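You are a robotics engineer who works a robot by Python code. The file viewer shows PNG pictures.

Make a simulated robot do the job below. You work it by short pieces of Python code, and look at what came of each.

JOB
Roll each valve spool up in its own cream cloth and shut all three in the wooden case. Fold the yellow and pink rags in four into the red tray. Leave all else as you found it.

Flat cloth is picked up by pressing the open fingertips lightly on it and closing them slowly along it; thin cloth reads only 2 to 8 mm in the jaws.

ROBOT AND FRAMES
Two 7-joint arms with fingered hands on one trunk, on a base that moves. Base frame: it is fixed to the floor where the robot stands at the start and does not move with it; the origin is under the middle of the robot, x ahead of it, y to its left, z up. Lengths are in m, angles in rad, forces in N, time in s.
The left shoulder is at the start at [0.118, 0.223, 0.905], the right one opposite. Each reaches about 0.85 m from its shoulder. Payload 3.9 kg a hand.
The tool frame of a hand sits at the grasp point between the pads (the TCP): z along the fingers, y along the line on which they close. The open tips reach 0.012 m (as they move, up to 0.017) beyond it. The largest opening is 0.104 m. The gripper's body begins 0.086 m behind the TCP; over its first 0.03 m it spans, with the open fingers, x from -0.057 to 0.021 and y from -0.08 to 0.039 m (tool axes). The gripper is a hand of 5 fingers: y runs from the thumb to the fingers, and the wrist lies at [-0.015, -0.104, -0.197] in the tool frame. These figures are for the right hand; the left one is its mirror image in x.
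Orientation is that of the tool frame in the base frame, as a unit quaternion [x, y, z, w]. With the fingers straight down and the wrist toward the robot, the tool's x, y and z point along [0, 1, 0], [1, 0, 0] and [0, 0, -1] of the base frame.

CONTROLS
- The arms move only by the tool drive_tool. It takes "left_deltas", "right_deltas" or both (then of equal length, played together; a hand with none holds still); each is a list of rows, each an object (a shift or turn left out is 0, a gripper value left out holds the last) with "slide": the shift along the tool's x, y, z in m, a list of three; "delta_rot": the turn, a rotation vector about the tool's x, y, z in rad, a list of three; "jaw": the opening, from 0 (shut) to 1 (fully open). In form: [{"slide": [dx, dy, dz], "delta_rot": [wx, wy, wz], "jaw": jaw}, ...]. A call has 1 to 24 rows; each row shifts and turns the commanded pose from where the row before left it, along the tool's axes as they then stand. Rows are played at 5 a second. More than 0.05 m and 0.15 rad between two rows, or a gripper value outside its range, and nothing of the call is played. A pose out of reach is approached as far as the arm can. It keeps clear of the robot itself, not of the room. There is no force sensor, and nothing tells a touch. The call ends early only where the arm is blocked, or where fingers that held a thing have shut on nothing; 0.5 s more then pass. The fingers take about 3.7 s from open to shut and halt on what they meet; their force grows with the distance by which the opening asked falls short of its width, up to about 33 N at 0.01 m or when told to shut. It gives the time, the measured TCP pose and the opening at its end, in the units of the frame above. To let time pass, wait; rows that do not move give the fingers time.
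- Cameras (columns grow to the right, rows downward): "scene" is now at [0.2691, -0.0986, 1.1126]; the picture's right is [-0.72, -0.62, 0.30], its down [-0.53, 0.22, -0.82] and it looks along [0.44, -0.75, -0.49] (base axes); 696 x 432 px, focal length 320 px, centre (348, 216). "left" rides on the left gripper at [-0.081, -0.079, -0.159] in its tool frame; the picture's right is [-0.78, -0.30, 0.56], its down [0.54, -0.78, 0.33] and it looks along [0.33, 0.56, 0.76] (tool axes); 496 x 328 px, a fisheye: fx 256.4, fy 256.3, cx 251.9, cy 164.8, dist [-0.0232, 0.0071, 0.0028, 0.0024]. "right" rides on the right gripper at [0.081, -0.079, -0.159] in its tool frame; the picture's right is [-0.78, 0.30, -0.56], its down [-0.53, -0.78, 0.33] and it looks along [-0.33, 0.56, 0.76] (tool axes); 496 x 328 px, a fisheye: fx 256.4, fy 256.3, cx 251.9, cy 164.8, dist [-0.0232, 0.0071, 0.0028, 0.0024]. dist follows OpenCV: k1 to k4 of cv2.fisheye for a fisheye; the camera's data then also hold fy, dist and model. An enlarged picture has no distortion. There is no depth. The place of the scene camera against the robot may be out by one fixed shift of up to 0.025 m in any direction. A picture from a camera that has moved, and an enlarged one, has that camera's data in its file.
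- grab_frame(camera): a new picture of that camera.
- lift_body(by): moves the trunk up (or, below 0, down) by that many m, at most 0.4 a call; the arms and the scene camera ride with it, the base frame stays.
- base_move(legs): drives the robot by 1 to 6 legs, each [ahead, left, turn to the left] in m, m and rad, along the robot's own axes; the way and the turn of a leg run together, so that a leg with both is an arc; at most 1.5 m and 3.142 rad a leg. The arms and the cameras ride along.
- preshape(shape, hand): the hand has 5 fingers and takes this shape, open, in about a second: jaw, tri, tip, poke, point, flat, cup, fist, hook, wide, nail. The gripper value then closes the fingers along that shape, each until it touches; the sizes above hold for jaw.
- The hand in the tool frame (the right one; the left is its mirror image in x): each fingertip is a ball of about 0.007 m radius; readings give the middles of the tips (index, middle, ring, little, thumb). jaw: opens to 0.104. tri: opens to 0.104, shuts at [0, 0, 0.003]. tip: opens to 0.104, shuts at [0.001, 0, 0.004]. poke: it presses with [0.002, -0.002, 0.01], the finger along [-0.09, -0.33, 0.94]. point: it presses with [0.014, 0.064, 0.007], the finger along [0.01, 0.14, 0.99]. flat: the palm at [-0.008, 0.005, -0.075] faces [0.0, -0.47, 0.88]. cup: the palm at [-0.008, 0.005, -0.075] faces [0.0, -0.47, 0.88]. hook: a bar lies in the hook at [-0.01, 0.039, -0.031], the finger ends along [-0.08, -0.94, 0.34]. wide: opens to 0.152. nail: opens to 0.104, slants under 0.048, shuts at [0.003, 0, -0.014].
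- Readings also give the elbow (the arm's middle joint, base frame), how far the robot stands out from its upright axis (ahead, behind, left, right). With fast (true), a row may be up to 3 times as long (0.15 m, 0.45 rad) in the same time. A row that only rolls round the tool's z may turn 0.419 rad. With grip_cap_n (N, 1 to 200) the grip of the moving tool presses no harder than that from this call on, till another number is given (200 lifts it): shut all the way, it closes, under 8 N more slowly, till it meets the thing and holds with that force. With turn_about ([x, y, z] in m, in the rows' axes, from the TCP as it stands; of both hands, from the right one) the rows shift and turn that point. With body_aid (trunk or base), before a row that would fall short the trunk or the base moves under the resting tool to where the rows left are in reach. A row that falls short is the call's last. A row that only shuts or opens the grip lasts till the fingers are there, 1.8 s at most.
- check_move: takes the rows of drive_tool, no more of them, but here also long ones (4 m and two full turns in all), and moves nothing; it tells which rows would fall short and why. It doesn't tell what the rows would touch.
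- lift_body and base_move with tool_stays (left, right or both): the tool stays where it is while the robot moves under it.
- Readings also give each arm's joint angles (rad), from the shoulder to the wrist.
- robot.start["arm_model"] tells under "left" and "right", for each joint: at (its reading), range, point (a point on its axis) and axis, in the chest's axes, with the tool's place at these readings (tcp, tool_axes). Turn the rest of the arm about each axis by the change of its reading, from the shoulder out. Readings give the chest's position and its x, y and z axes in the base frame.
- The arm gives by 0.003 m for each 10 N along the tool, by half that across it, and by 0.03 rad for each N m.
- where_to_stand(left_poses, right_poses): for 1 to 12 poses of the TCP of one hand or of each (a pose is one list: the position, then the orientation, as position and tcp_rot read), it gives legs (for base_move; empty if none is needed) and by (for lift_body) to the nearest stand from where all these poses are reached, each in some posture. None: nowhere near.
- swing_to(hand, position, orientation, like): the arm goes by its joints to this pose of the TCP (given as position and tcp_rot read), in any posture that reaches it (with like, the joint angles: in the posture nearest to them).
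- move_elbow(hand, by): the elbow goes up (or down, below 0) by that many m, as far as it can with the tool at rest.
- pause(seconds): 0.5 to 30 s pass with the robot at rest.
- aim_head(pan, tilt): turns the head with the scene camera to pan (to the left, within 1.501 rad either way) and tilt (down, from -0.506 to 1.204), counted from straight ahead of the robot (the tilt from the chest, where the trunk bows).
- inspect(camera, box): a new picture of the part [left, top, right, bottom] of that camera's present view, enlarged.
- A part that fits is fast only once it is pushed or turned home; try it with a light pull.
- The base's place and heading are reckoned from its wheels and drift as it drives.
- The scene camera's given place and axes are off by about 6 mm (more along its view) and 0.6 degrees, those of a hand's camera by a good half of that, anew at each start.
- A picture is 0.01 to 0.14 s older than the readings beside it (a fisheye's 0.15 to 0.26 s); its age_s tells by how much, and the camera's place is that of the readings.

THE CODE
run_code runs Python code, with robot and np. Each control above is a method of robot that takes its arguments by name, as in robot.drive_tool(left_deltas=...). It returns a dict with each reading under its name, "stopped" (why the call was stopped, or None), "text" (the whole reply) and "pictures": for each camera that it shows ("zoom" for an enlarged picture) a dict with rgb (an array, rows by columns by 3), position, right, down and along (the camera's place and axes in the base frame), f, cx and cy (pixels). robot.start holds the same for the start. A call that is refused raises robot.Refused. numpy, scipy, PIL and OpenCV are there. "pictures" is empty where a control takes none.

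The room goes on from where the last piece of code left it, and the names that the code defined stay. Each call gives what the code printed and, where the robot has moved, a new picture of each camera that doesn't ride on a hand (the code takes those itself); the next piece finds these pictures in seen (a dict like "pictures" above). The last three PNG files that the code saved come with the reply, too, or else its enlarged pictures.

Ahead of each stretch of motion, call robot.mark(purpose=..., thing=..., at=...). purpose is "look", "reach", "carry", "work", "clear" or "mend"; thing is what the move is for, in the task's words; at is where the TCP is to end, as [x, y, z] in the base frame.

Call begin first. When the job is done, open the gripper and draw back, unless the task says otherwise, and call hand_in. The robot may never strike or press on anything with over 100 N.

Request:
begin()

```text
The code runs in /workdir/runs/start0.
time: 0.0
left_position: [0.5724, -0.0077, 1.0876]
left_tcp_rot: [0.706, 0.708, -0.001, -0.001]
left_finger_gap: 0.1038
left_shape: jaw
left_fingertips: [[-0.0063, 0.0577, 0.0024], [0.0111, 0.059, 0.0035], [0.028, 0.0596, -0.0004], [0.0429, 0.0567, -0.0192], [0.0003, -0.059, 0.0018]]
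left_joint angles: [2.698, 0.124, -1.386, 1.098, 1.559, -1.784, 0.983]
left_elbow: [0.36, 0.244, 1.126]
right_position: [0.3189, -0.4827, 1.0824]
right_tcp_rot: [0.706, 0.708, -0.001, -0.002]
right_finger_gap: 0.1038
right_shape: jaw
right_fingertips: [[0.0062, 0.0574, 0.0027], [-0.0114, 0.0588, 0.0037], [-0.0285, 0.0591, -0.0003], [-0.0439, 0.0569, -0.0193], [-0.0004, -0.0588, 0.0021]]
right_joint angles: [1.127, 2.21, 0.038, 1.567, 2.211, -1.691, 0.019]
right_elbow: [0.002, -0.486, 1.064]
trunk travel left (down, up): [-0.056, 0.335]
robot x, y, heading: [0.0009, 0.0051, -0.002]
stands out: [0.65, 0.46, 0.32, 0.56]
chest position: [0.0834, -0.0019, 0.9193]
chest axes: [[0.9223, 0.0008, -0.3865], [0.0, 1.0, 0.002], [0.3865, -0.0019, 0.9223]]
head pan, tilt: [-0.899, 0.283]
at 0 s; pictures: scene
```

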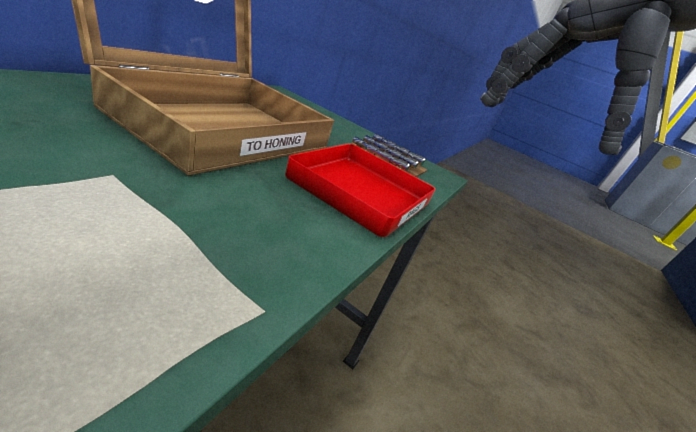

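```python
import json, os
from PIL import Image
s=robot.start
for k,v in s.items():
    if k not in ('pictures','text'): print(k,v)
def save(p,name,scale=1):
    im=Image.fromarray(p['rgb'])
    if scale!=1: im=im.resize((int(im.width*scale),int(im.height*scale)),Image.LANCZOS)
    im.save(name)
for c in ('left','right'):
    r=robot.grab_frame(camera=c)
    p=r['pictures'][c]
    print({k:v for k,v in p.items() if k!='rgb'})
    save(p,c+'.png',2)
print({k:v for k,v in s['pictures']['scene'].items() if k!='rgb'})
```

```text
stopped None
time 0.0
left_position [0.5724, -0.0077, 1.0876]
left_tcp_rot [0.706, 0.708, -0.001, -0.001]
left_finger_gap 0.1038
left_shape jaw
left_fingertips [[-0.0063, 0.0577, 0.0024], [0.0111, 0.059, 0.0035], [0.028, 0.0596, -0.0004], [0.0429, 0.0567, -0.0192], [0.0003, -0.059, 0.0018]]
left_joint angles [2.698, 0.124, -1.386, 1.098, 1.559, -1.784, 0.983]
left_elbow [0.36, 0.244, 1.126]
right_position [0.3189, -0.4827, 1.0824]
right_tcp_rot [0.706, 0.708, -0.001, -0.002]
right_finger_gap 0.1038
right_shape jaw
right_fingertips [[0.0062, 0.0574, 0.0027], [-0.0114, 0.0588, 0.0037], [-0.0285, 0.0591, -0.0003], [-0.0439, 0.0569, -0.0193], [-0.0004, -0.0588, 0.0021]]
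right_joint angles [1.127, 2.21, 0.038, 1.567, 2.211, -1.691, 0.019]
right_elbow [0.002, -0.486, 1.064]
trunk travel left (down, up) [-0.056, 0.335]
robot x, y, heading [0.0009, 0.0051, -0.002]
stands out [0.65, 0.46, 0.32, 0.56]
chest position [0.0834, -0.0019, 0.9193]
chest axes [[0.9223, 0.0008, -0.3865], [0.0, 1.0, 0.002], [0.3865, -0.0019, 0.9223]]
head pan, tilt [-0.899, 0.283]
arm_model {'left': {'at': [2.69828, 0.12409, -1.38527, 1.09764, 1.55875, -1.78408, 0.98192], 'range': [[-1.15192, 2.96706], [-0.40143, 2.56563], [-2.56563, 2.56563], [0.03491, 2.51327], [-2.86234, 2.86234], [-2.00713, 2.00713], [-3.00197, 3.00197]], 'point': [[0.0382, 0.1554, -0.0002], [0.0382, 0.2249, -0.0003], [0.0799, 0.2372, 0.0878], [0.1748, 0.2464, 0.2973], [0.1921, 0.1791, 0.3676], [0.2107, 0.0124, 0.4865], [0.2582, 0.0122, 0.4588]], 'axis': [[-0.0008, -1.0, 0.0019], [-0.9042, 0.0015, 0.4272], [-0.424, -0.1251, -0.897], [0.8983, -0.1845, -0.3988], [-0.0903, 0.8107, -0.5785], [-0.4192, -0.5579, -0.7163], [-0.8638, 0.0022, 0.5038]], 'slides': [False, False, False, False, False, False, False], 'tcp': [0.3833, -0.0032, 0.345], 'tool_axes': [[0.0004, 1.0, -0.0036], [0.9222, 0.001, 0.3867], [0.3867, -0.0034, -0.9222]]}, 'right': {'at': [1.12696, 2.20906, 0.03875, 1.56713, 2.21186, -1.69105, 0.0192], 'range': [[-1.15192, 2.96706], [-0.40143, 2.56563], [-2.56563, 2.56563], [0.03491, 2.51327], [-2.86234, 2.86234], [-2.00713, 2.00713], [-3.00197, 3.00197]], 'point': [[0.0379, -0.1517, 0.0004], [0.0379, -0.2212, 0.0005], [-0.0151, -0.3, 0.0257], [-0.1308, -0.4835, 0.1028], [-0.1032, -0.4975, 0.1967], [-0.0215, -0.493, 0.3853], [0.026, -0.4931, 0.3576]], 'axis': [[-0.0008, -1.0, 0.0019], [-0.4277, -0.0014, -0.9039], [-0.5392, -0.8022, 0.2563], [-0.7415, 0.5966, 0.3071], [0.3973, 0.0216, 0.9174],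 [0.0101, -0.9998, 0.0191], [0.8634, -0.0009, -0.5046]], 'slides': [False, False, False, False, False, False, False], 'tcp': [0.151, -0.4783, 0.2436], 'tool_axes': [[-0.0004, 1.0, -0.0025], [0.9226, 0.0013, 0.3858], [0.3859, -0.0022, -0.9226]]}}
{'position': array([ 0.4944, -0.0892,  1.2456]), 'right': array([-0.2958, -0.7763, -0.5567]), 'down': array([-0.7784,  0.5336, -0.3306]), 'along': array([ 0.5538,  0.3356, -0.7621]), 'f': 256.4, 'cx': 251.9, 'cy': 164.8, 'fy': 256.3, 'dist': array([-0.0232,  0.0071,  0.0028,  0.0024]), 'model': 'fisheye', 'age_s': 0.231}
{'position': array([ 0.2407, -0.402 ,  1.2412]), 'right': array([ 0.2993, -0.7766,  0.5544]), 'down': array([-0.7768, -0.5357, -0.3312]), 'along': array([ 0.5542, -0.3315, -0.7636]), 'f': 256.4, 'cx': 251.9, 'cy': 164.8, 'fy': 256.3, 'dist': array([-0.0232,  0.0071,  0.0028,  0.0024]), 'model': 'fisheye', 'age_s': 0.235}
{'position': array([ 0.2691, -0.0986,  1.1126]), 'right': array([-0.7222, -0.6225,  0.3014]), 'down': array([-0.5311,  0.22  , -0.8182]), 'along': array([ 0.4431, -0.7511, -0.4895]), 'f': 319.5, 'cx': 348.0, 'cy': 216.0, 'age_s': 0.115}
at 0 s; pictures: left.png, right.png
```

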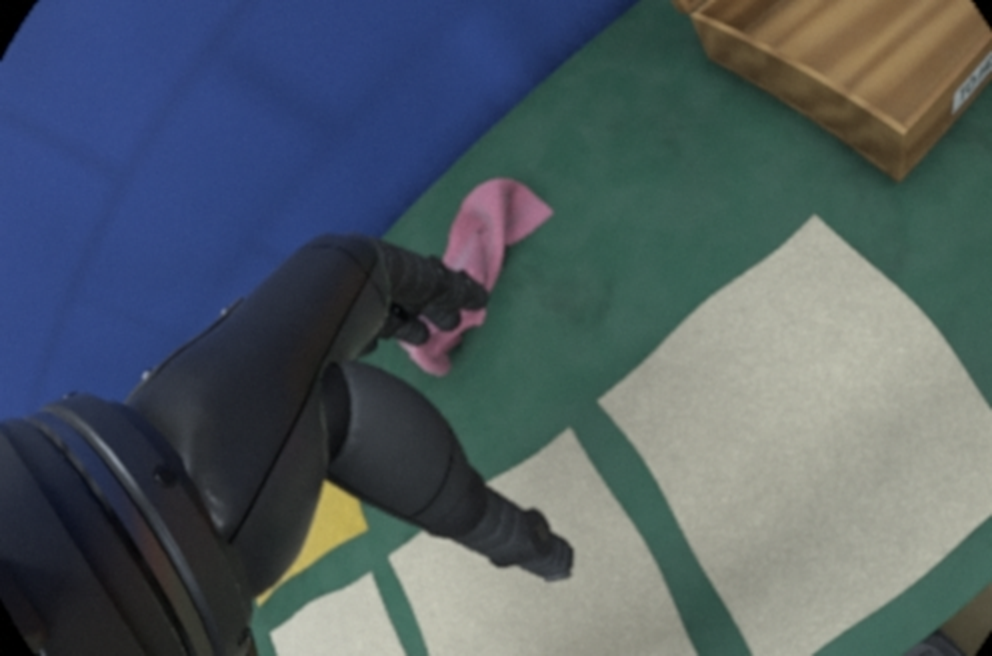

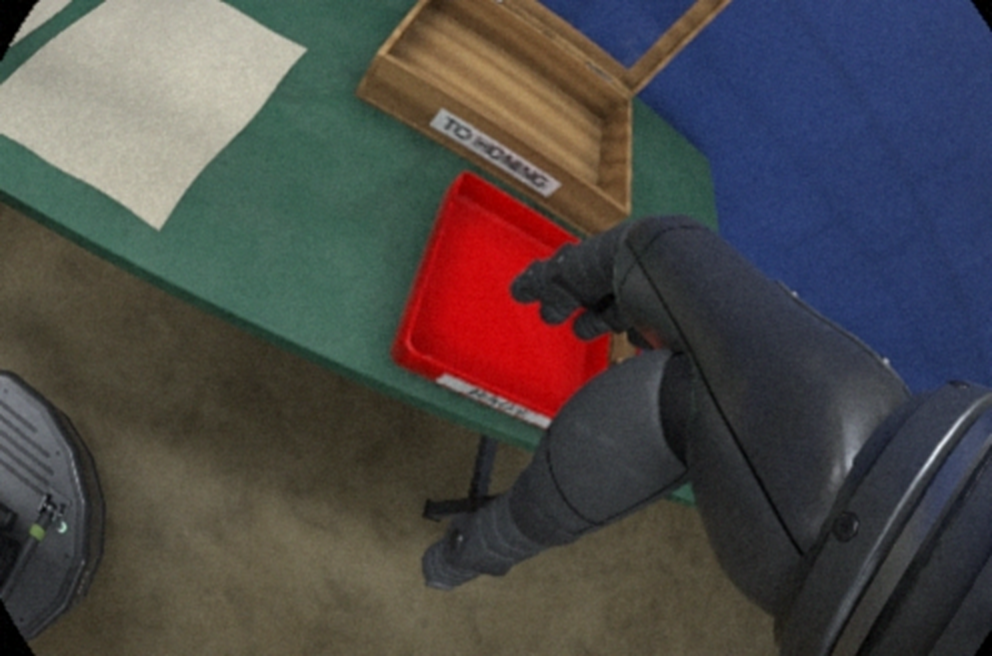

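```python
robot.mark(purpose="look", thing="table with cloths, rags and spools", at=[0.5724,-0.0077,1.0876])
views={}
r=robot.aim_head(pan=0.0,tilt=0.35)
print(r['text'])
p=robot.grab_frame(camera='scene')['pictures']['scene']; views['mid']=p; save(p,'mid.png',2)
print({k:v for k,v in p.items() if k!='rgb'})
```

```text
time: 1.6
left_position: [0.5722, -0.0073, 1.0875]
left_tcp_rot: [0.706, 0.708, -0.001, -0.002]
left_finger_gap: 0.1038
left_shape: jaw
left_fingertips: [[-0.0063, 0.0577, 0.0024], [0.0111, 0.059, 0.0035], [0.028, 0.0596, -0.0004], [0.0429, 0.0567, -0.0192], [0.0003, -0.059, 0.0018]]
left_joint angles: [2.698, 0.124, -1.386, 1.098, 1.559, -1.785, 0.981]
left_elbow: [0.36, 0.244, 1.126]
right_position: [0.3192, -0.4828, 1.0826]
right_tcp_rot: [0.706, 0.708, 0.0, -0.002]
right_finger_gap: 0.1038
right_shape: jaw
right_fingertips: [[0.0062, 0.0574, 0.0027], [-0.0114, 0.0588, 0.0037], [-0.0285, 0.0591, -0.0003], [-0.0439, 0.0569, -0.0193], [-0.0004, -0.0588, 0.0021]]
right_joint angles: [1.124, 2.21, 0.04, 1.566, 2.213, -1.691, 0.019]
right_elbow: [0.003, -0.486, 1.064]
trunk travel left (down, up): [-0.056, 0.335]
robot x, y, heading: [0.0009, 0.0051, -0.002]
stands out: [0.65, 0.46, 0.32, 0.56]
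chest position: [0.0834, -0.0019, 0.9193]
chest axes: [[0.9223, 0.0008, -0.3865], [0.0, 1.0, 0.002], [0.3865, -0.0019, 0.9223]]
head pan, tilt: [-0.002, 0.349]
{'position': array([ 0.308 , -0.0024,  1.0876]), 'right': array([-0.0016, -1.    , -0.0013]), 'down': array([-0.6789,  0.0021, -0.7342]), 'along': array([ 7.342e-01, -2.000e-04, -6.789e-01]), 'f': 319.5, 'cx': 348.0, 'cy': 216.0, 'age_s': 0.116}
at 2 s; pictures: scene, mid.png
```

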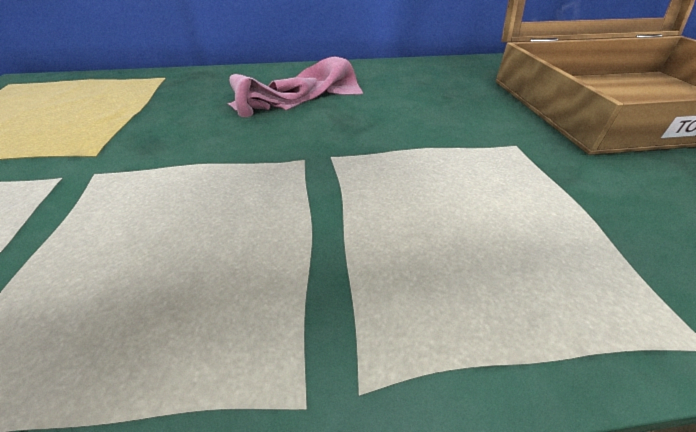

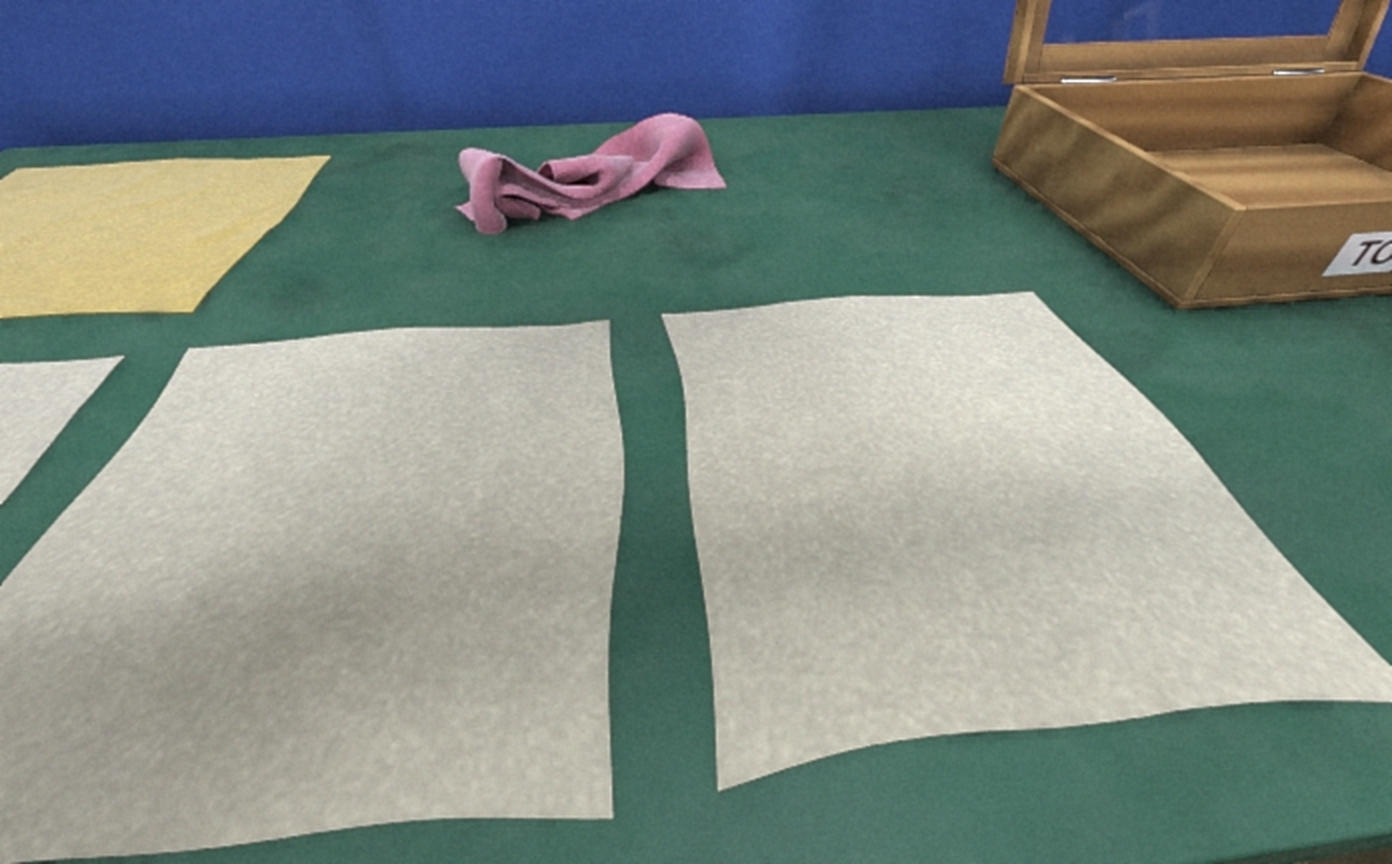

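```python
views['right0']=s['pictures']['scene']
r=robot.aim_head(pan=0.8,tilt=0.35)
p=robot.grab_frame(camera='scene')['pictures']['scene']; views['left']=p; save(p,'l.png',2)
print({k:v for k,v in p.items() if k!='rgb'})
for c in ('left','right'):
    views['h_'+c]=robot.grab_frame(camera=c)['pictures'][c]
```

```text
{'position': array([0.2739, 0.0854, 1.102 ]), 'right': array([ 0.661 , -0.6968, -0.2784]), 'down': array([-0.5834, -0.2439, -0.7747]), 'along': array([ 0.472 ,  0.6745, -0.5677]), 'f': 319.5, 'cx': 348.0, 'cy': 216.0, 'age_s': 0.113}
at 3 s; pictures: scene, l.png
```

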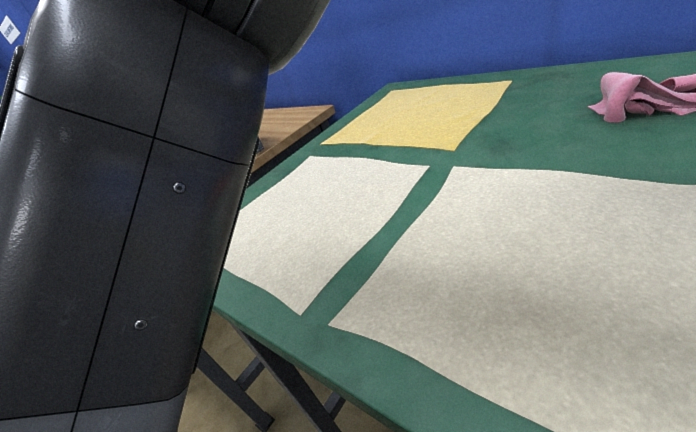

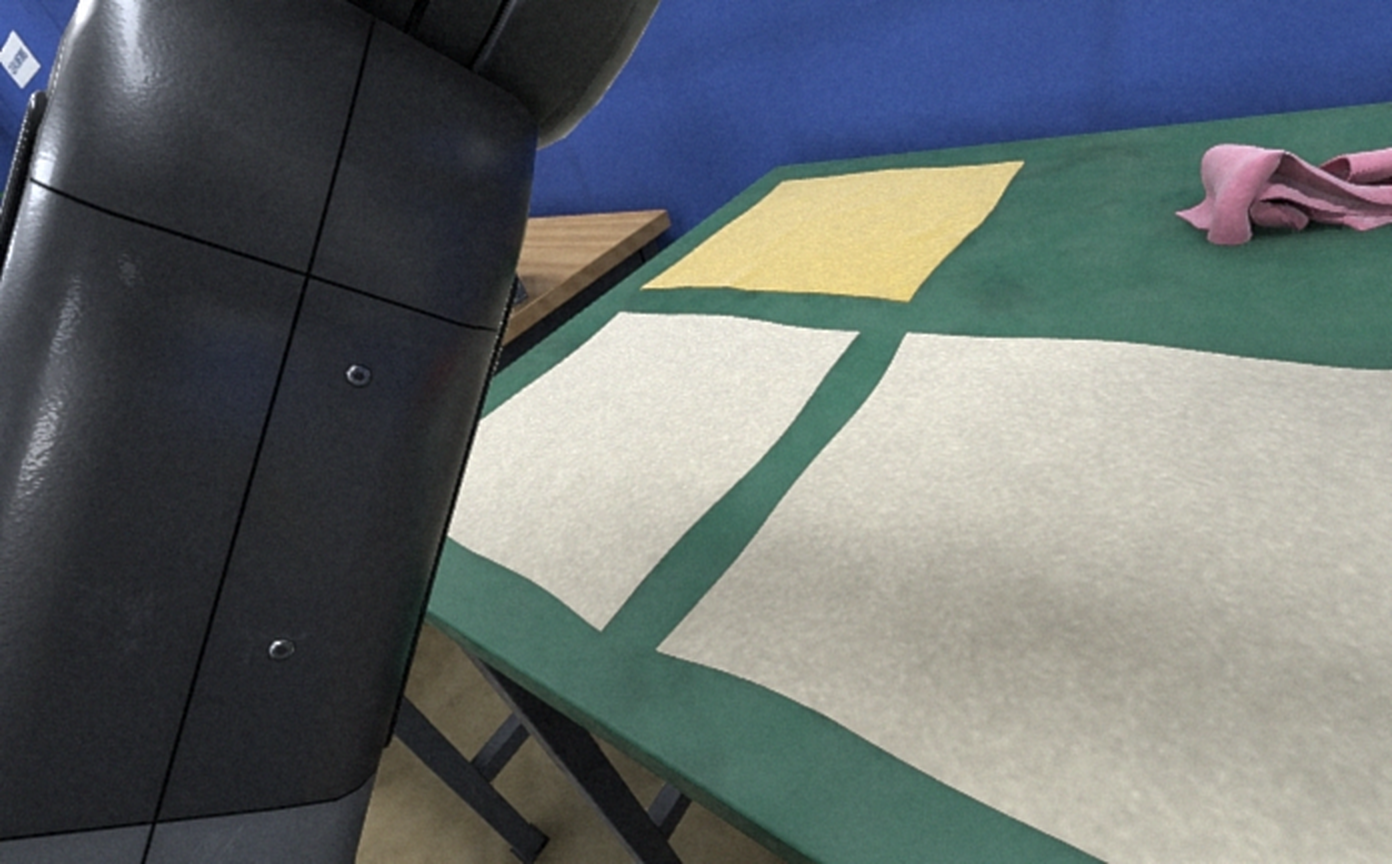

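```python
import cv2
from scipy.spatial.transform import Rotation as Rot
def ray(p,u,v):
    if p.get('model')=='fisheye':
        K=np.array([[p['f'],0,p['cx']],[0,p['fy'],p['cy']],[0,0,1.]])
        x,y=cv2.fisheye.undistortPoints(np.array([[[u,v]]],float),K,np.array(p['dist'],float))[0,0]
    else:
        x=(u-p['cx'])/p['f']; y=(v-p['cy'])/p.get('fy',p['f'])
    d=x*np.array(p['right'])+y*np.array(p['down'])+np.array(p['along'])
    return np.array(p['position'],float), d/np.linalg.norm(d)
def proj(p,X):
    X=np.atleast_2d(X)-np.array(p['position'])
    c=np.stack([X@np.array(p['right']),X@np.array(p['down']),X@np.array(p['along'])],1)
    if p.get('model')=='fisheye':
        r=np.hypot(c[:,0],c[:,1]); th=np.arctan2(r,c[:,2]); k=p['dist']
        td=th*(1+k[0]*th**2+k[1]*th**4+k[2]*th**6+k[3]*th**8)
        sc=td/np.maximum(r,1e-9)
        return np.stack([p['cx']+p['f']*c[:,0]*sc,p['cy']+p['fy']*c[:,1]*sc],1)
    z=np.where(c[:,2]>1e-3,c[:,2],np.nan)
    return np.stack([p['cx']+p['f']*c[:,0]/z,p['cy']+p.get('fy',p['f'])*c[:,1]/z],1)
def onz(p,u,v,z):
    o,d=ray(p,u,v); return o+d*(z-o[2])/d[2]
def tri(obs):
    A=np.zeros((3,3));b=np.zeros(3);rs=[]
    for p,u,v in obs:
        o,d=ray(p,u,v);M=np.eye(3)-np.outer(d,d);A+=M;b+=M@o;rs.append((o,M))
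    X=np.linalg.solve(A,b)
    return X,[round(float(np.linalg.norm(M@(X-o))),4) for o,M in rs]
np.set_printoptions(precision=4,suppress=True)
V=views
print(tri([(V['mid'],517,146),(V['h_left'],407.5,107),(V['h_right'],153,24.5),(V['right0'],113,176)]))
print(tri([(V['h_left'],407.5,107),(V['h_right'],153,24.5)]))
print(tri([(V['mid'],331,157),(V['h_left'],299,200.5)]))
print(tri([(V['mid'],305,160),(V['h_left'],285,214)]))
print(tri([(V['right0'],265,312),(V['h_right'],79.5,114.5)]))
print(tri([(V['mid'],94,174.5),(V['h_left'],194,278),(V['left'],453,167)]))
print(tri([(V['mid'],62,178),(V['h_left'],186,286),(V['left'],430,166)]))
print('case corner bottom',tri([(V['mid'],590,154),(V['h_left'],450,90),(V['h_right'],179,47.5),(V['right0'],189,176)]))
print('case corner top',tri([(V['mid'],620,103),(V['h_left'],452.5,66),(V['h_right'],188,28),(V['right0'],192,131)]))
```

```text
(array([ 0.6829, -0.2232,  0.8666]), [0.004, 0.0081, 0.0068, 0.0049])
(array([ 0.6923, -0.2195,  0.8525]), [0.0028, 0.0028])
(array([0.6533, 0.0197, 0.8699]), [0.001, 0.001])
(array([0.6447, 0.0512, 0.8709]), [0.0007, 0.0007])
(array([ 0.4083, -0.2573,  0.865 ]), [0.0037, 0.0037])
(array([0.6153, 0.2949, 0.8668]), [0.0029, 0.0025, 0.002])
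(array([0.6049, 0.3237, 0.8693]), [0.003, 0.0034, 0.0022])
case corner bottom (array([ 0.6636, -0.3085,  0.866 ]), [0.0047, 0.0085, 0.0038, 0.0041])
case corner top (array([ 0.6592, -0.3059,  0.933 ]), [0.0048, 0.0095, 0.0086, 0.0061])
at 3 s; pictures: none, as the robot has not moved
```

```python
from PIL import ImageDraw
def ortho(p,z,xr=(0.25,1.1),yr=(-0.95,0.75),res=0.00125,mask=False):
    xs=np.arange(xr[1],xr[0],-res); ys=np.arange(yr[1],yr[0],-res)
    X,Y=np.meshgrid(xs,ys,indexing='ij')
    uv=proj(p,np.stack([X.ravel(),Y.ravel(),np.full(X.size,z)],1))
    uv=np.nan_to_num(uv,nan=-1000)
    u=uv[:,0].reshape(X.shape).astype(np.float32); v=uv[:,1].reshape(X.shape).astype(np.float32)
    im=cv2.remap(np.ascontiguousarray(p['rgb']),u,v,cv2.INTER_CUBIC)
    m=(u>0)&(v>0)&(u<p['rgb'].shape[1]-1)&(v<p['rgb'].shape[0]-1)
    return (im,m) if mask else im
def grid(im,xr,yr,res,step=0.1,col=(255,255,0)):
    I=Image.fromarray(im).convert('RGB'); d=ImageDraw.Draw(I,'RGBA')
    for x in np.arange(np.ceil(xr[0]/step)*step,xr[1],step):
        r=(xr[1]-x)/res; d.line([(0,r),(I.width,r)],fill=col+(70,)); d.text((2,r-11),'%.2f'%x,fill=col+(255,))
    for y in np.arange(np.ceil(yr[0]/step)*step,yr[1],step):
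        c=(yr[1]-y)/res; d.line([(c,0),(c,I.height)],fill=col+(70,)); d.text((c+2,2),'%.2f'%y,fill=col+(255,))
    return I
xr=(0.25,1.1);yr=(-0.95,0.75);res=0.00125
out=None
for k in ('left','right0','mid'):
    im,m=ortho(V[k],0.866,xr,yr,res,True)
    if out is None: out=im.copy()
    out[m]=im[m]
grid(out,xr,yr,res).save('o.png')
out=None
for k in ('h_left','h_right'):
    im,m=ortho(V[k],0.858,xr,yr,res,True)
    grid(im,xr,yr,res).save('o_%s.png'%k)
```

```text
at 3 s; pictures: o.png, o_h_left.png, o_h_right.png
```

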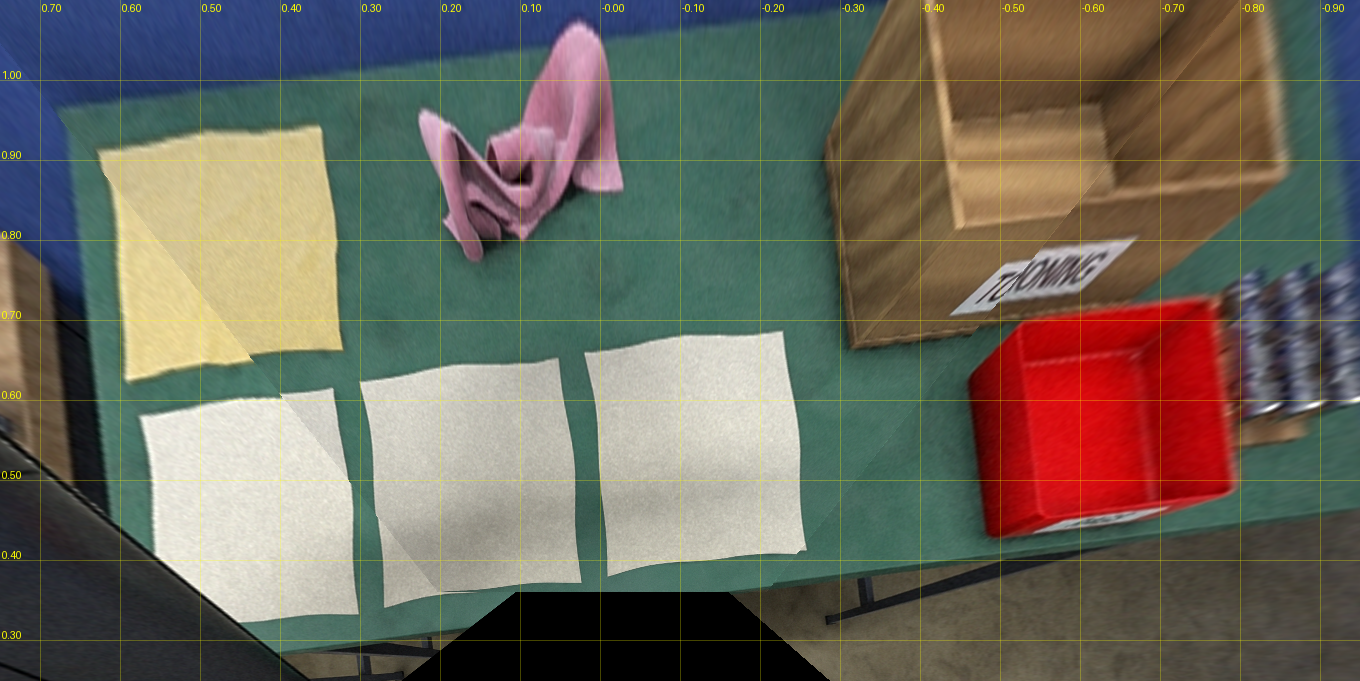

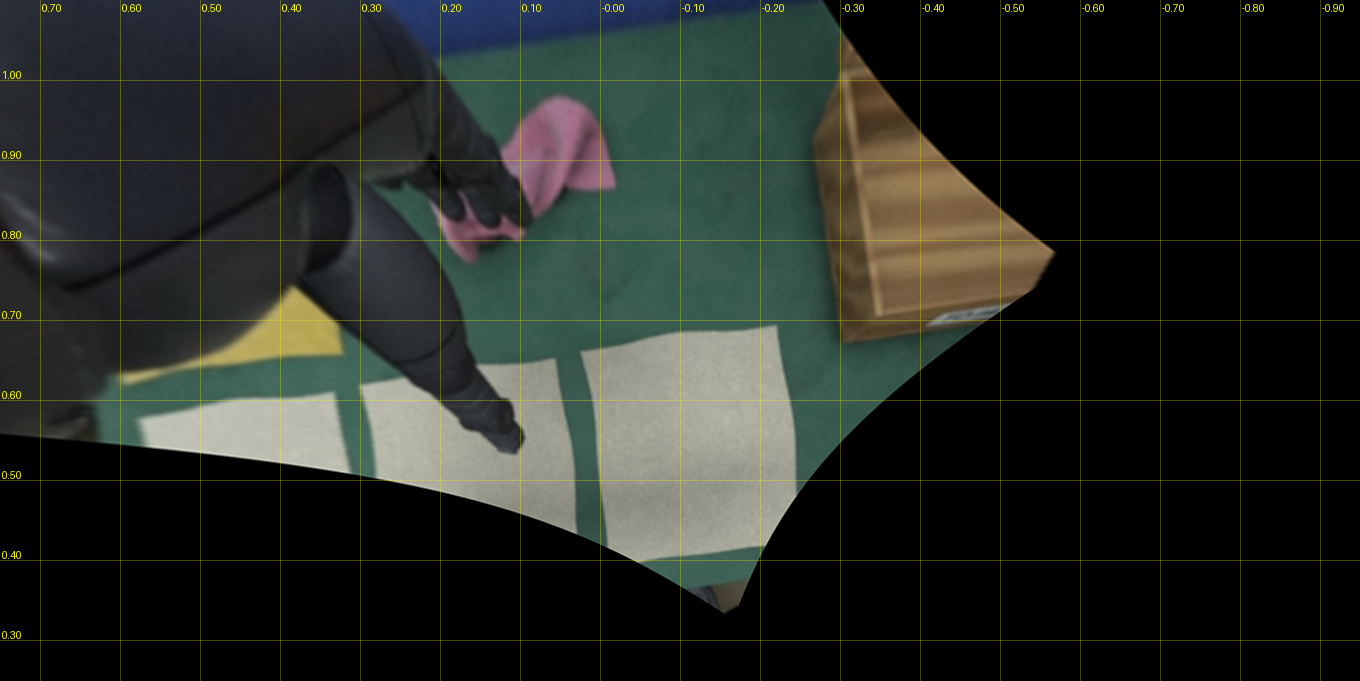

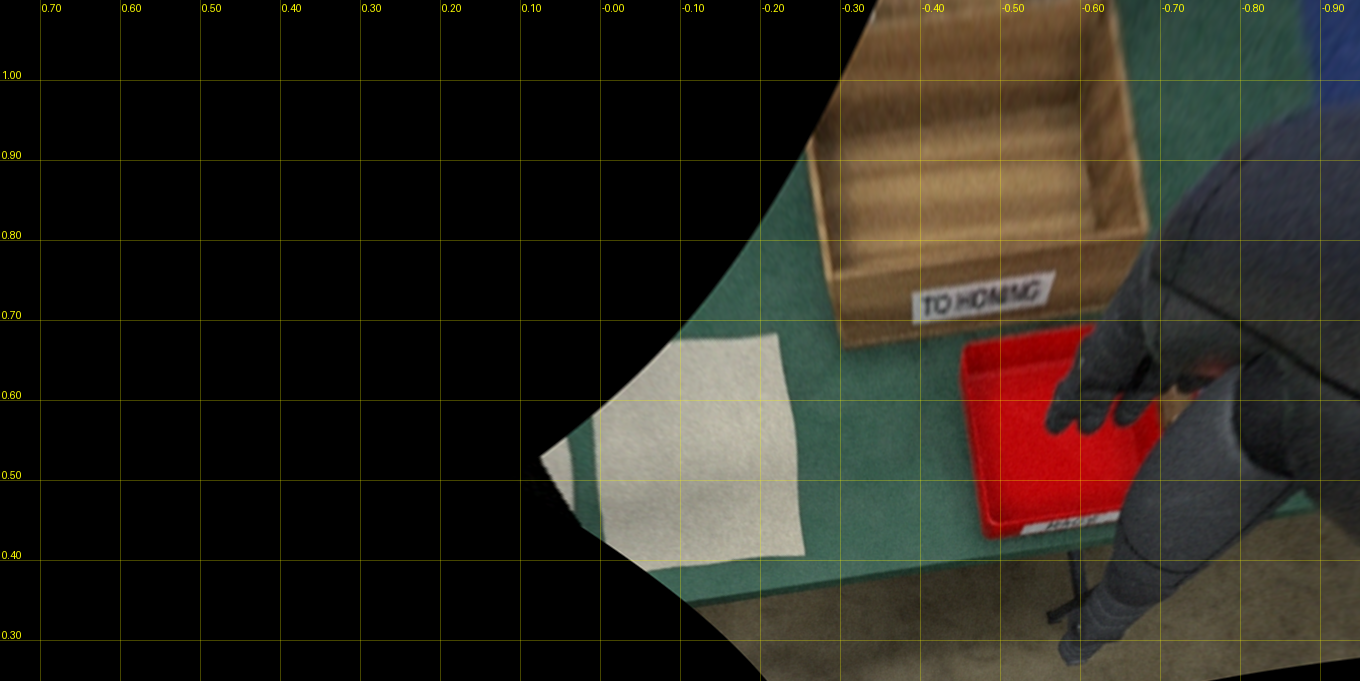

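```python
def brief(r):
    for k in ('stopped','time','left_position','left_tcp_rot','left_finger_gap','left_joint angles','left_elbow','right_position','right_tcp_rot','right_finger_gap','right_joint angles','right_elbow','trunk travel left (down, up)','robot x, y, heading','stands out','chest position','chest axes','head pan, tilt'):
        if k in r: print(k,r[k])
robot.mark(purpose="look", thing="valve spools and wooden case", at=[0.319,-0.483,1.083])
r=robot.lift_body(by=0.28,tool_stays='both')
brief(r)
r=robot.aim_head(pan=-0.7,tilt=0.6)
p=robot.grab_frame(camera='scene')['pictures']['scene']; V['right1']=p; save(p,'r1.png',2)
print({k:v for k,v in p.items() if k!='rgb'})
```

```text
stopped None
time 7.8
left_position [0.5719, -0.0075, 1.0868]
left_tcp_rot [0.707, 0.707, -0.001, -0.002]
left_finger_gap 0.1038
left_joint angles [1.859, 0.225, -1.77, 1.412, 1.244, -1.251, 1.278]
left_elbow [0.326, 0.277, 1.306]
right_position [0.3183, -0.4829, 1.0818]
right_tcp_rot [0.706, 0.708, 0.0, -0.002]
right_finger_gap 0.1038
right_joint angles [1.145, 1.984, -1.07, 2.119, 1.637, -0.93, 0.22]
right_elbow [-0.087, -0.53, 1.28]
trunk travel left (down, up) [-0.336, 0.055]
robot x, y, heading [0.0009, 0.0051, -0.002]
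stands out [0.65, 0.34, 0.34, 0.6]
chest position [-0.026, -0.0025, 1.2216]
chest axes [[0.9999, 0.0001, -0.0128], [0.0, 1.0, 0.002], [0.0128, -0.002, 0.9999]]
head pan, tilt [0.799, 0.349]
{'position': array([ 0.0838, -0.0763,  1.4322]), 'right': array([-0.6442, -0.7648,  0.0067]), 'down': array([-0.4431,  0.3661, -0.8183]), 'along': array([ 0.6234, -0.5301, -0.5748]), 'f': 319.5, 'cx': 348.0, 'cy': 216.0, 'age_s': 0.11}
at 10 s; pictures: scene, r1.png
```

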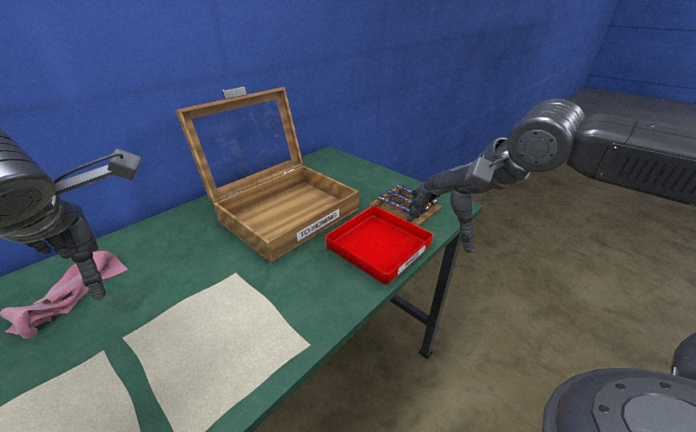

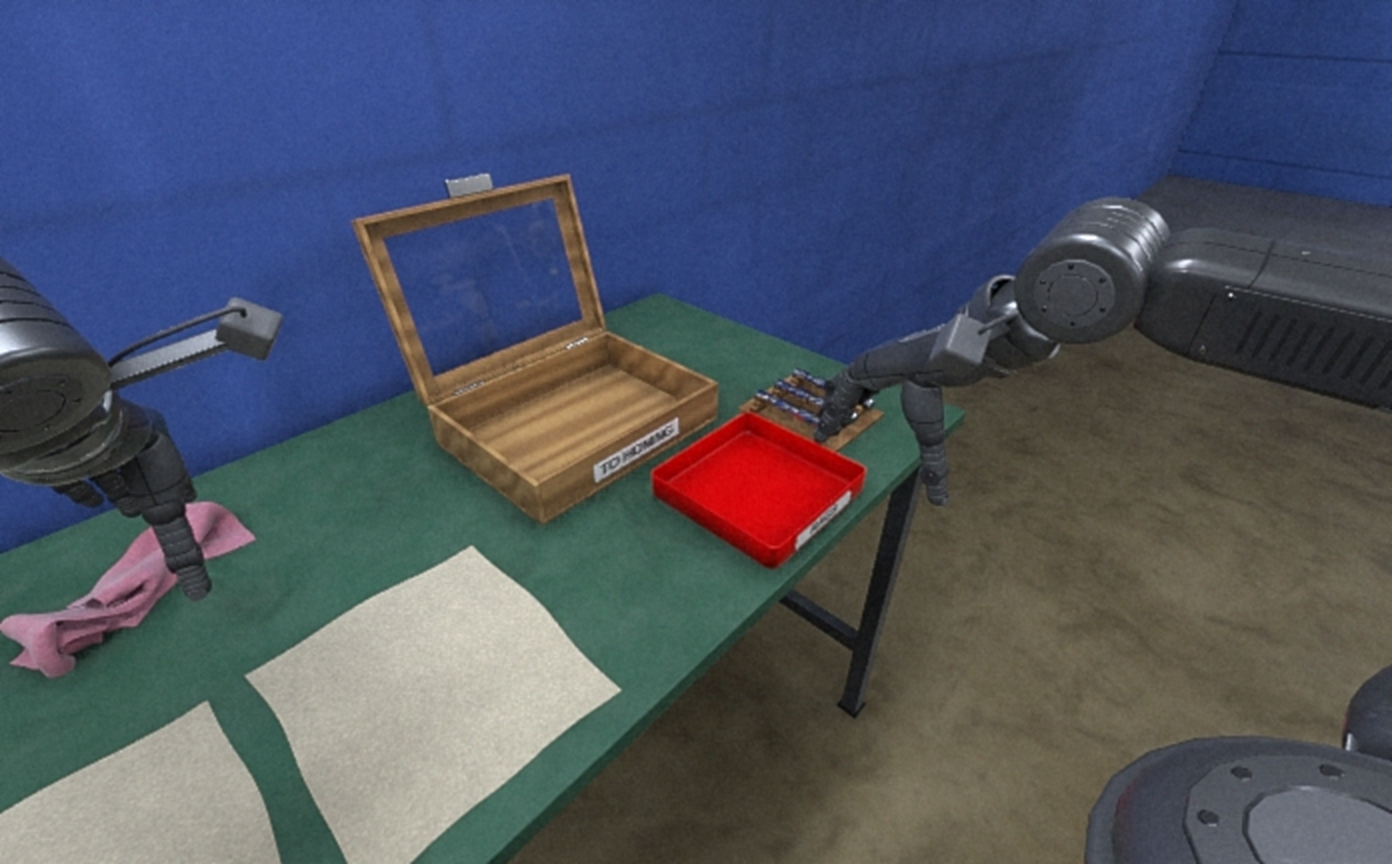

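```python
def zoom(cam,box,name=None):
    p=robot.inspect(camera=cam,box=[int(b) for b in box])['pictures']['zoom']
    if name: save(p,name)
    return p
V['z_sp']=zoom('scene',[355,170,455,232],'z1.png')
V['z_case']=zoom('scene',[130,75,430,270],'z2.png')
V['z_pink']=zoom('scene',[0,245,140,345],'z3.png')
print({k:v for k,v in V['z_sp'].items() if k!='rgb'},V['z_sp']['rgb'].shape)
```

```text
{'position': array([ 0.0838, -0.0763,  1.4322]), 'right': array([-0.6442, -0.7648,  0.0067]), 'down': array([-0.4431,  0.3661, -0.8183]), 'along': array([ 0.6234, -0.5301, -0.5748]), 'f': 2223.8, 'cx': -48.7, 'cy': 320.4, 'age_s': 0.11} (432, 696, 3)
at 10 s; pictures: z1.png, z2.png, z3.png
```

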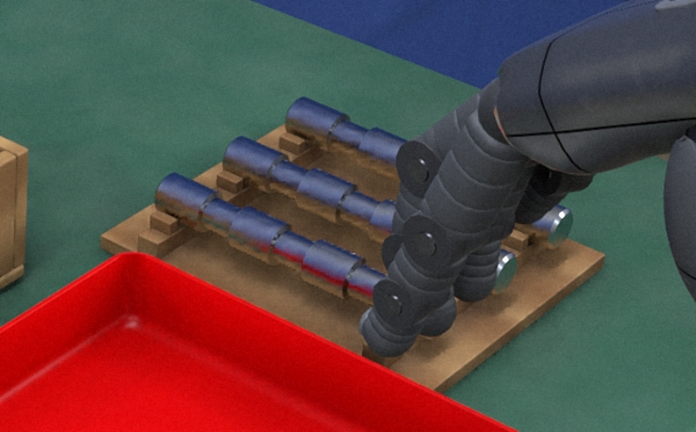

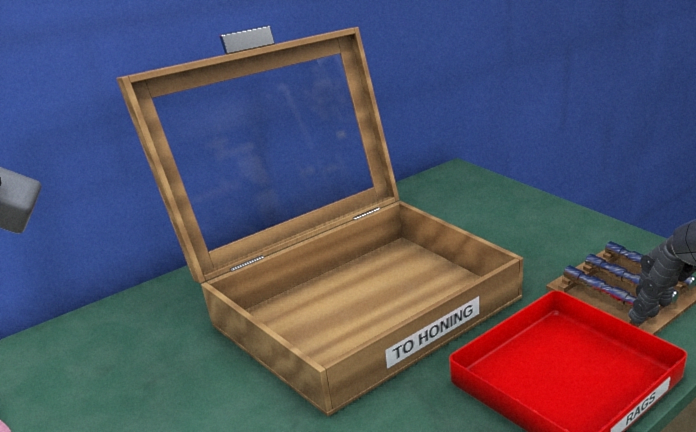

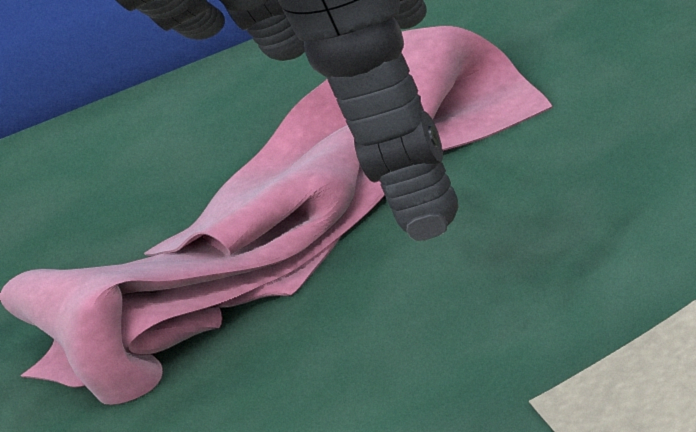

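```python
from scipy import ndimage as ndi
from scipy.optimize import least_squares
from scipy.spatial import cKDTree
def rays(p,uv):
    uv=np.asarray(uv,float)
    if p.get('model')=='fisheye':
        K=np.array([[p['f'],0,p['cx']],[0,p['fy'],p['cy']],[0,0,1.]])
        xy=cv2.fisheye.undistortPoints(uv[None].copy(),K,np.array(p['dist'],float))[0]
    else:
        xy=np.stack([(uv[:,0]-p['cx'])/p['f'],(uv[:,1]-p['cy'])/p.get('fy',p['f'])],1)
    return np.c_[xy,np.ones(len(xy))]
def camR(p): 
    R=np.stack([p['right'],p['down'],p['along']],1).astype(float)
    u,_,vt=np.linalg.svd(R); return u@vt
def cloth_edges(p,step=2):
    # subpixel boundary between bright cloth and green table
    im=p['rgb'].astype(float); R=ndi.gaussian_filter(im[...,0],0.7); G=ndi.gaussian_filter(im[...,1],0.7); B=ndi.gaussian_filter(im[...,2],0.7)
    cream=(R>115)&(G>0.88*R)&(G<1.15*R)&(B<1.03*R)
    cream=ndi.binary_opening(cream,iterations=2)
    green=(G>1.3*R)&(G>B)&(G>55)
    cs,_=cv2.findContours(cream.astype(np.uint8),cv2.RETR_LIST,cv2.CHAIN_APPROX_NONE)
    P=[];N=[]
    for c in cs:
        c=c[:,0].astype(float)
        if len(c)<80: continue
        sm=ndi.gaussian_filter1d(c,2,axis=0,mode='wrap'); t=np.roll(sm,-1,0)-np.roll(sm,1,0); t/=np.linalg.norm(t,axis=1)[:,None]+1e-9
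        n=np.stack([-t[:,1],t[:,0]],1)
        for q,nn in zip(sm[::step],n[::step]):
            ts=np.linspace(-4,4,33); pts=q+ts[:,None]*nn
            if pts.min()<1 or pts[:,0].max()>im.shape[1]-2 or pts[:,1].max()>im.shape[0]-2: continue
            pr=ndi.map_coordinates(R,[pts[:,1],pts[:,0]],order=1)
            if pr[0]<pr[-1]: pr=pr[::-1];pts=pts[::-1];nn=-nn
            if not green[int(round(pts[-1,1])),int(round(pts[-1,0]))] or not cream[int(round(pts[0,1])),int(round(pts[0,0]))]: continue
            h=(pr[0]+pr[-1])/2; i=np.argmax(pr<h); f=(pr[i-1]-h)/(pr[i-1]-pr[i])
            P.append(pts[i-1]+f*(pts[i]-pts[i-1])); N.append(nn)
    return np.array(P),np.array(N)
keys=['right0','mid','left','right1','h_left','h_right']
E={k:cloth_edges(V[k]) for k in keys}
print({k:len(E[k][0]) for k in keys})
def corr(p,x,cam):
    R=camR(p); pos=np.array(p['position'],float)
    if cam=='scene':
        pos=pos+x[1:4]+R@x[4:7]; R=R@Rot.from_rotvec(x[7:10]).as_matrix()
    else:
        o=10 if cam=='left' else 16
        pos=pos+R@x[o:o+3]; R=R@Rot.from_rotvec(x[o+3:o+6]).as_matrix()
    return pos,R
camof={'right0':'scene','mid':'scene','left':'scene','right1':'scene','h_left':'left','h_right':'right'}
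RY={k:(rays(V[k],E[k][0]+0.5*0),rays(V[k],E[k][0]+E[k][1][:,::-1]*np.array([-1,1]))) for k in keys}
sig=np.array([1.0]+[0.012]*3+[0.004,0.004,0.007]+[0.007]*3+([0.0022,0.0022,0.004]+[0.004]*3)*2)
x0=np.zeros(22);x0[0]=0.86
def bp(k,x,w=0):
    pos,R=corr(V[k],x,camof[k]); d=RY[k][w]@R.T
    return (pos+d*((x[0]-pos[2])/d[:,2])[:,None])[:,:2]
x=x0.copy(); x[3]=-0.008
for it in range(8):
    Pp={k:bp(k,x) for k in keys}; Nn={}
    for k in keys:
        t=bp(k,x,1)-Pp[k]; t/=np.linalg.norm(t,axis=1)[:,None]; Nn[k]=np.stack([-t[:,1],t[:,0]],1)
    M=[]
    for i,a in enumerate(keys):
        for b in keys[i+1:]:
            d,j=cKDTree(Pp[b]).query(Pp[a]); ok=(d<(0.014 if it<3 else 0.006))&((Nn[a]*Nn[b][j]).sum(1)>0.93)
            if ok.sum()>10: M.append((a,b,np.where(ok)[0],j[ok]))
    def res(x):
        Q={k:bp(k,x) for k in keys}
        rr=[((Q[a][i]-Q[b][j])*Nn[b][j]).sum(1)/0.004 for a,b,i,j in M]
        return np.concatenate(rr+[(x-x0)/sig])
    sol=least_squares(res,x,x_scale=0.01); x=sol.x
    print(it,x[0],np.sqrt(np.mean(res(x)[:-22]**2))*0.004,len(sol.fun))
print(x); print(np.sqrt(np.diag(np.linalg.inv(sol.jac.T@sol.jac))))
CAL=x.copy()
```

```text
{'right0': 224, 'mid': 1103, 'left': 704, 'right1': 279, 'h_left': 385, 'h_right': 122}
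0 0.8509692159477594 0.0004768327419424041 3533
1 0.8507623057511844 0.0004181777760400123 3678
2 0.8507609671876519 0.000418487239129228 3678
3 0.8506697477932 0.0003563946903227892 3566
4 0.8506670825358557 0.00035657278690284414 3566
5 0.8506670832242109 0.00035657293368510106 3566
6 0.8506670832242109 0.0003565729336272781 3566
7 0.8506670832242109 0.0003565729336272781 3566
[ 0.8507 -0.0027  0.0011 -0.011   0.0006  0.0013  0.0027  0.0029 -0.0116
 -0.0108 -0.0004  0.0012 -0.0037  0.0011  0.0022  0.0056  0.0008 -0.0007
  0.0042 -0.0027  0.0041  0.0039]
[0.0025 0.0024 0.0018 0.0029 0.0005 0.002  0.0006 0.0005 0.0016 0.0006
 0.0018 0.0018 0.0025 0.0027 0.0021 0.0012 0.0018 0.0018 0.0026 0.0025
 0.0021 0.0026]
at 10 s; pictures: none, as the robot has not moved
```

```python
ZT=0.851
def fix(p,cam):
    q=dict(p); x=CAL.copy()
    pos,R=corr(p,x,cam)
    q['position']=pos;q['right']=R[:,0];q['down']=R[:,1];q['along']=R[:,2];q['raw']=p;q['cam']=cam
    return q
F={k:fix(V[k],camof.get(k,'scene')) for k in V}
save(V['right0'],'a.png',2)
im=Image.fromarray(V['right0']['rgb']).crop((330,110,470,200)).resize((1120,720),Image.LANCZOS); im.save('b.png')
xr=(0.25,1.15);yr=(-1.0,0.75);res=0.00125
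out=None
for k in ('left','mid','right1'):
    im,m=ortho(F[k],ZT,xr,yr,res,True)
    if out is None: out=im.copy()
    out[m]=im[m]
grid(out,xr,yr,res).save('o.png')
```

```text
at 10 s; pictures: a.png, b.png, o.png
```

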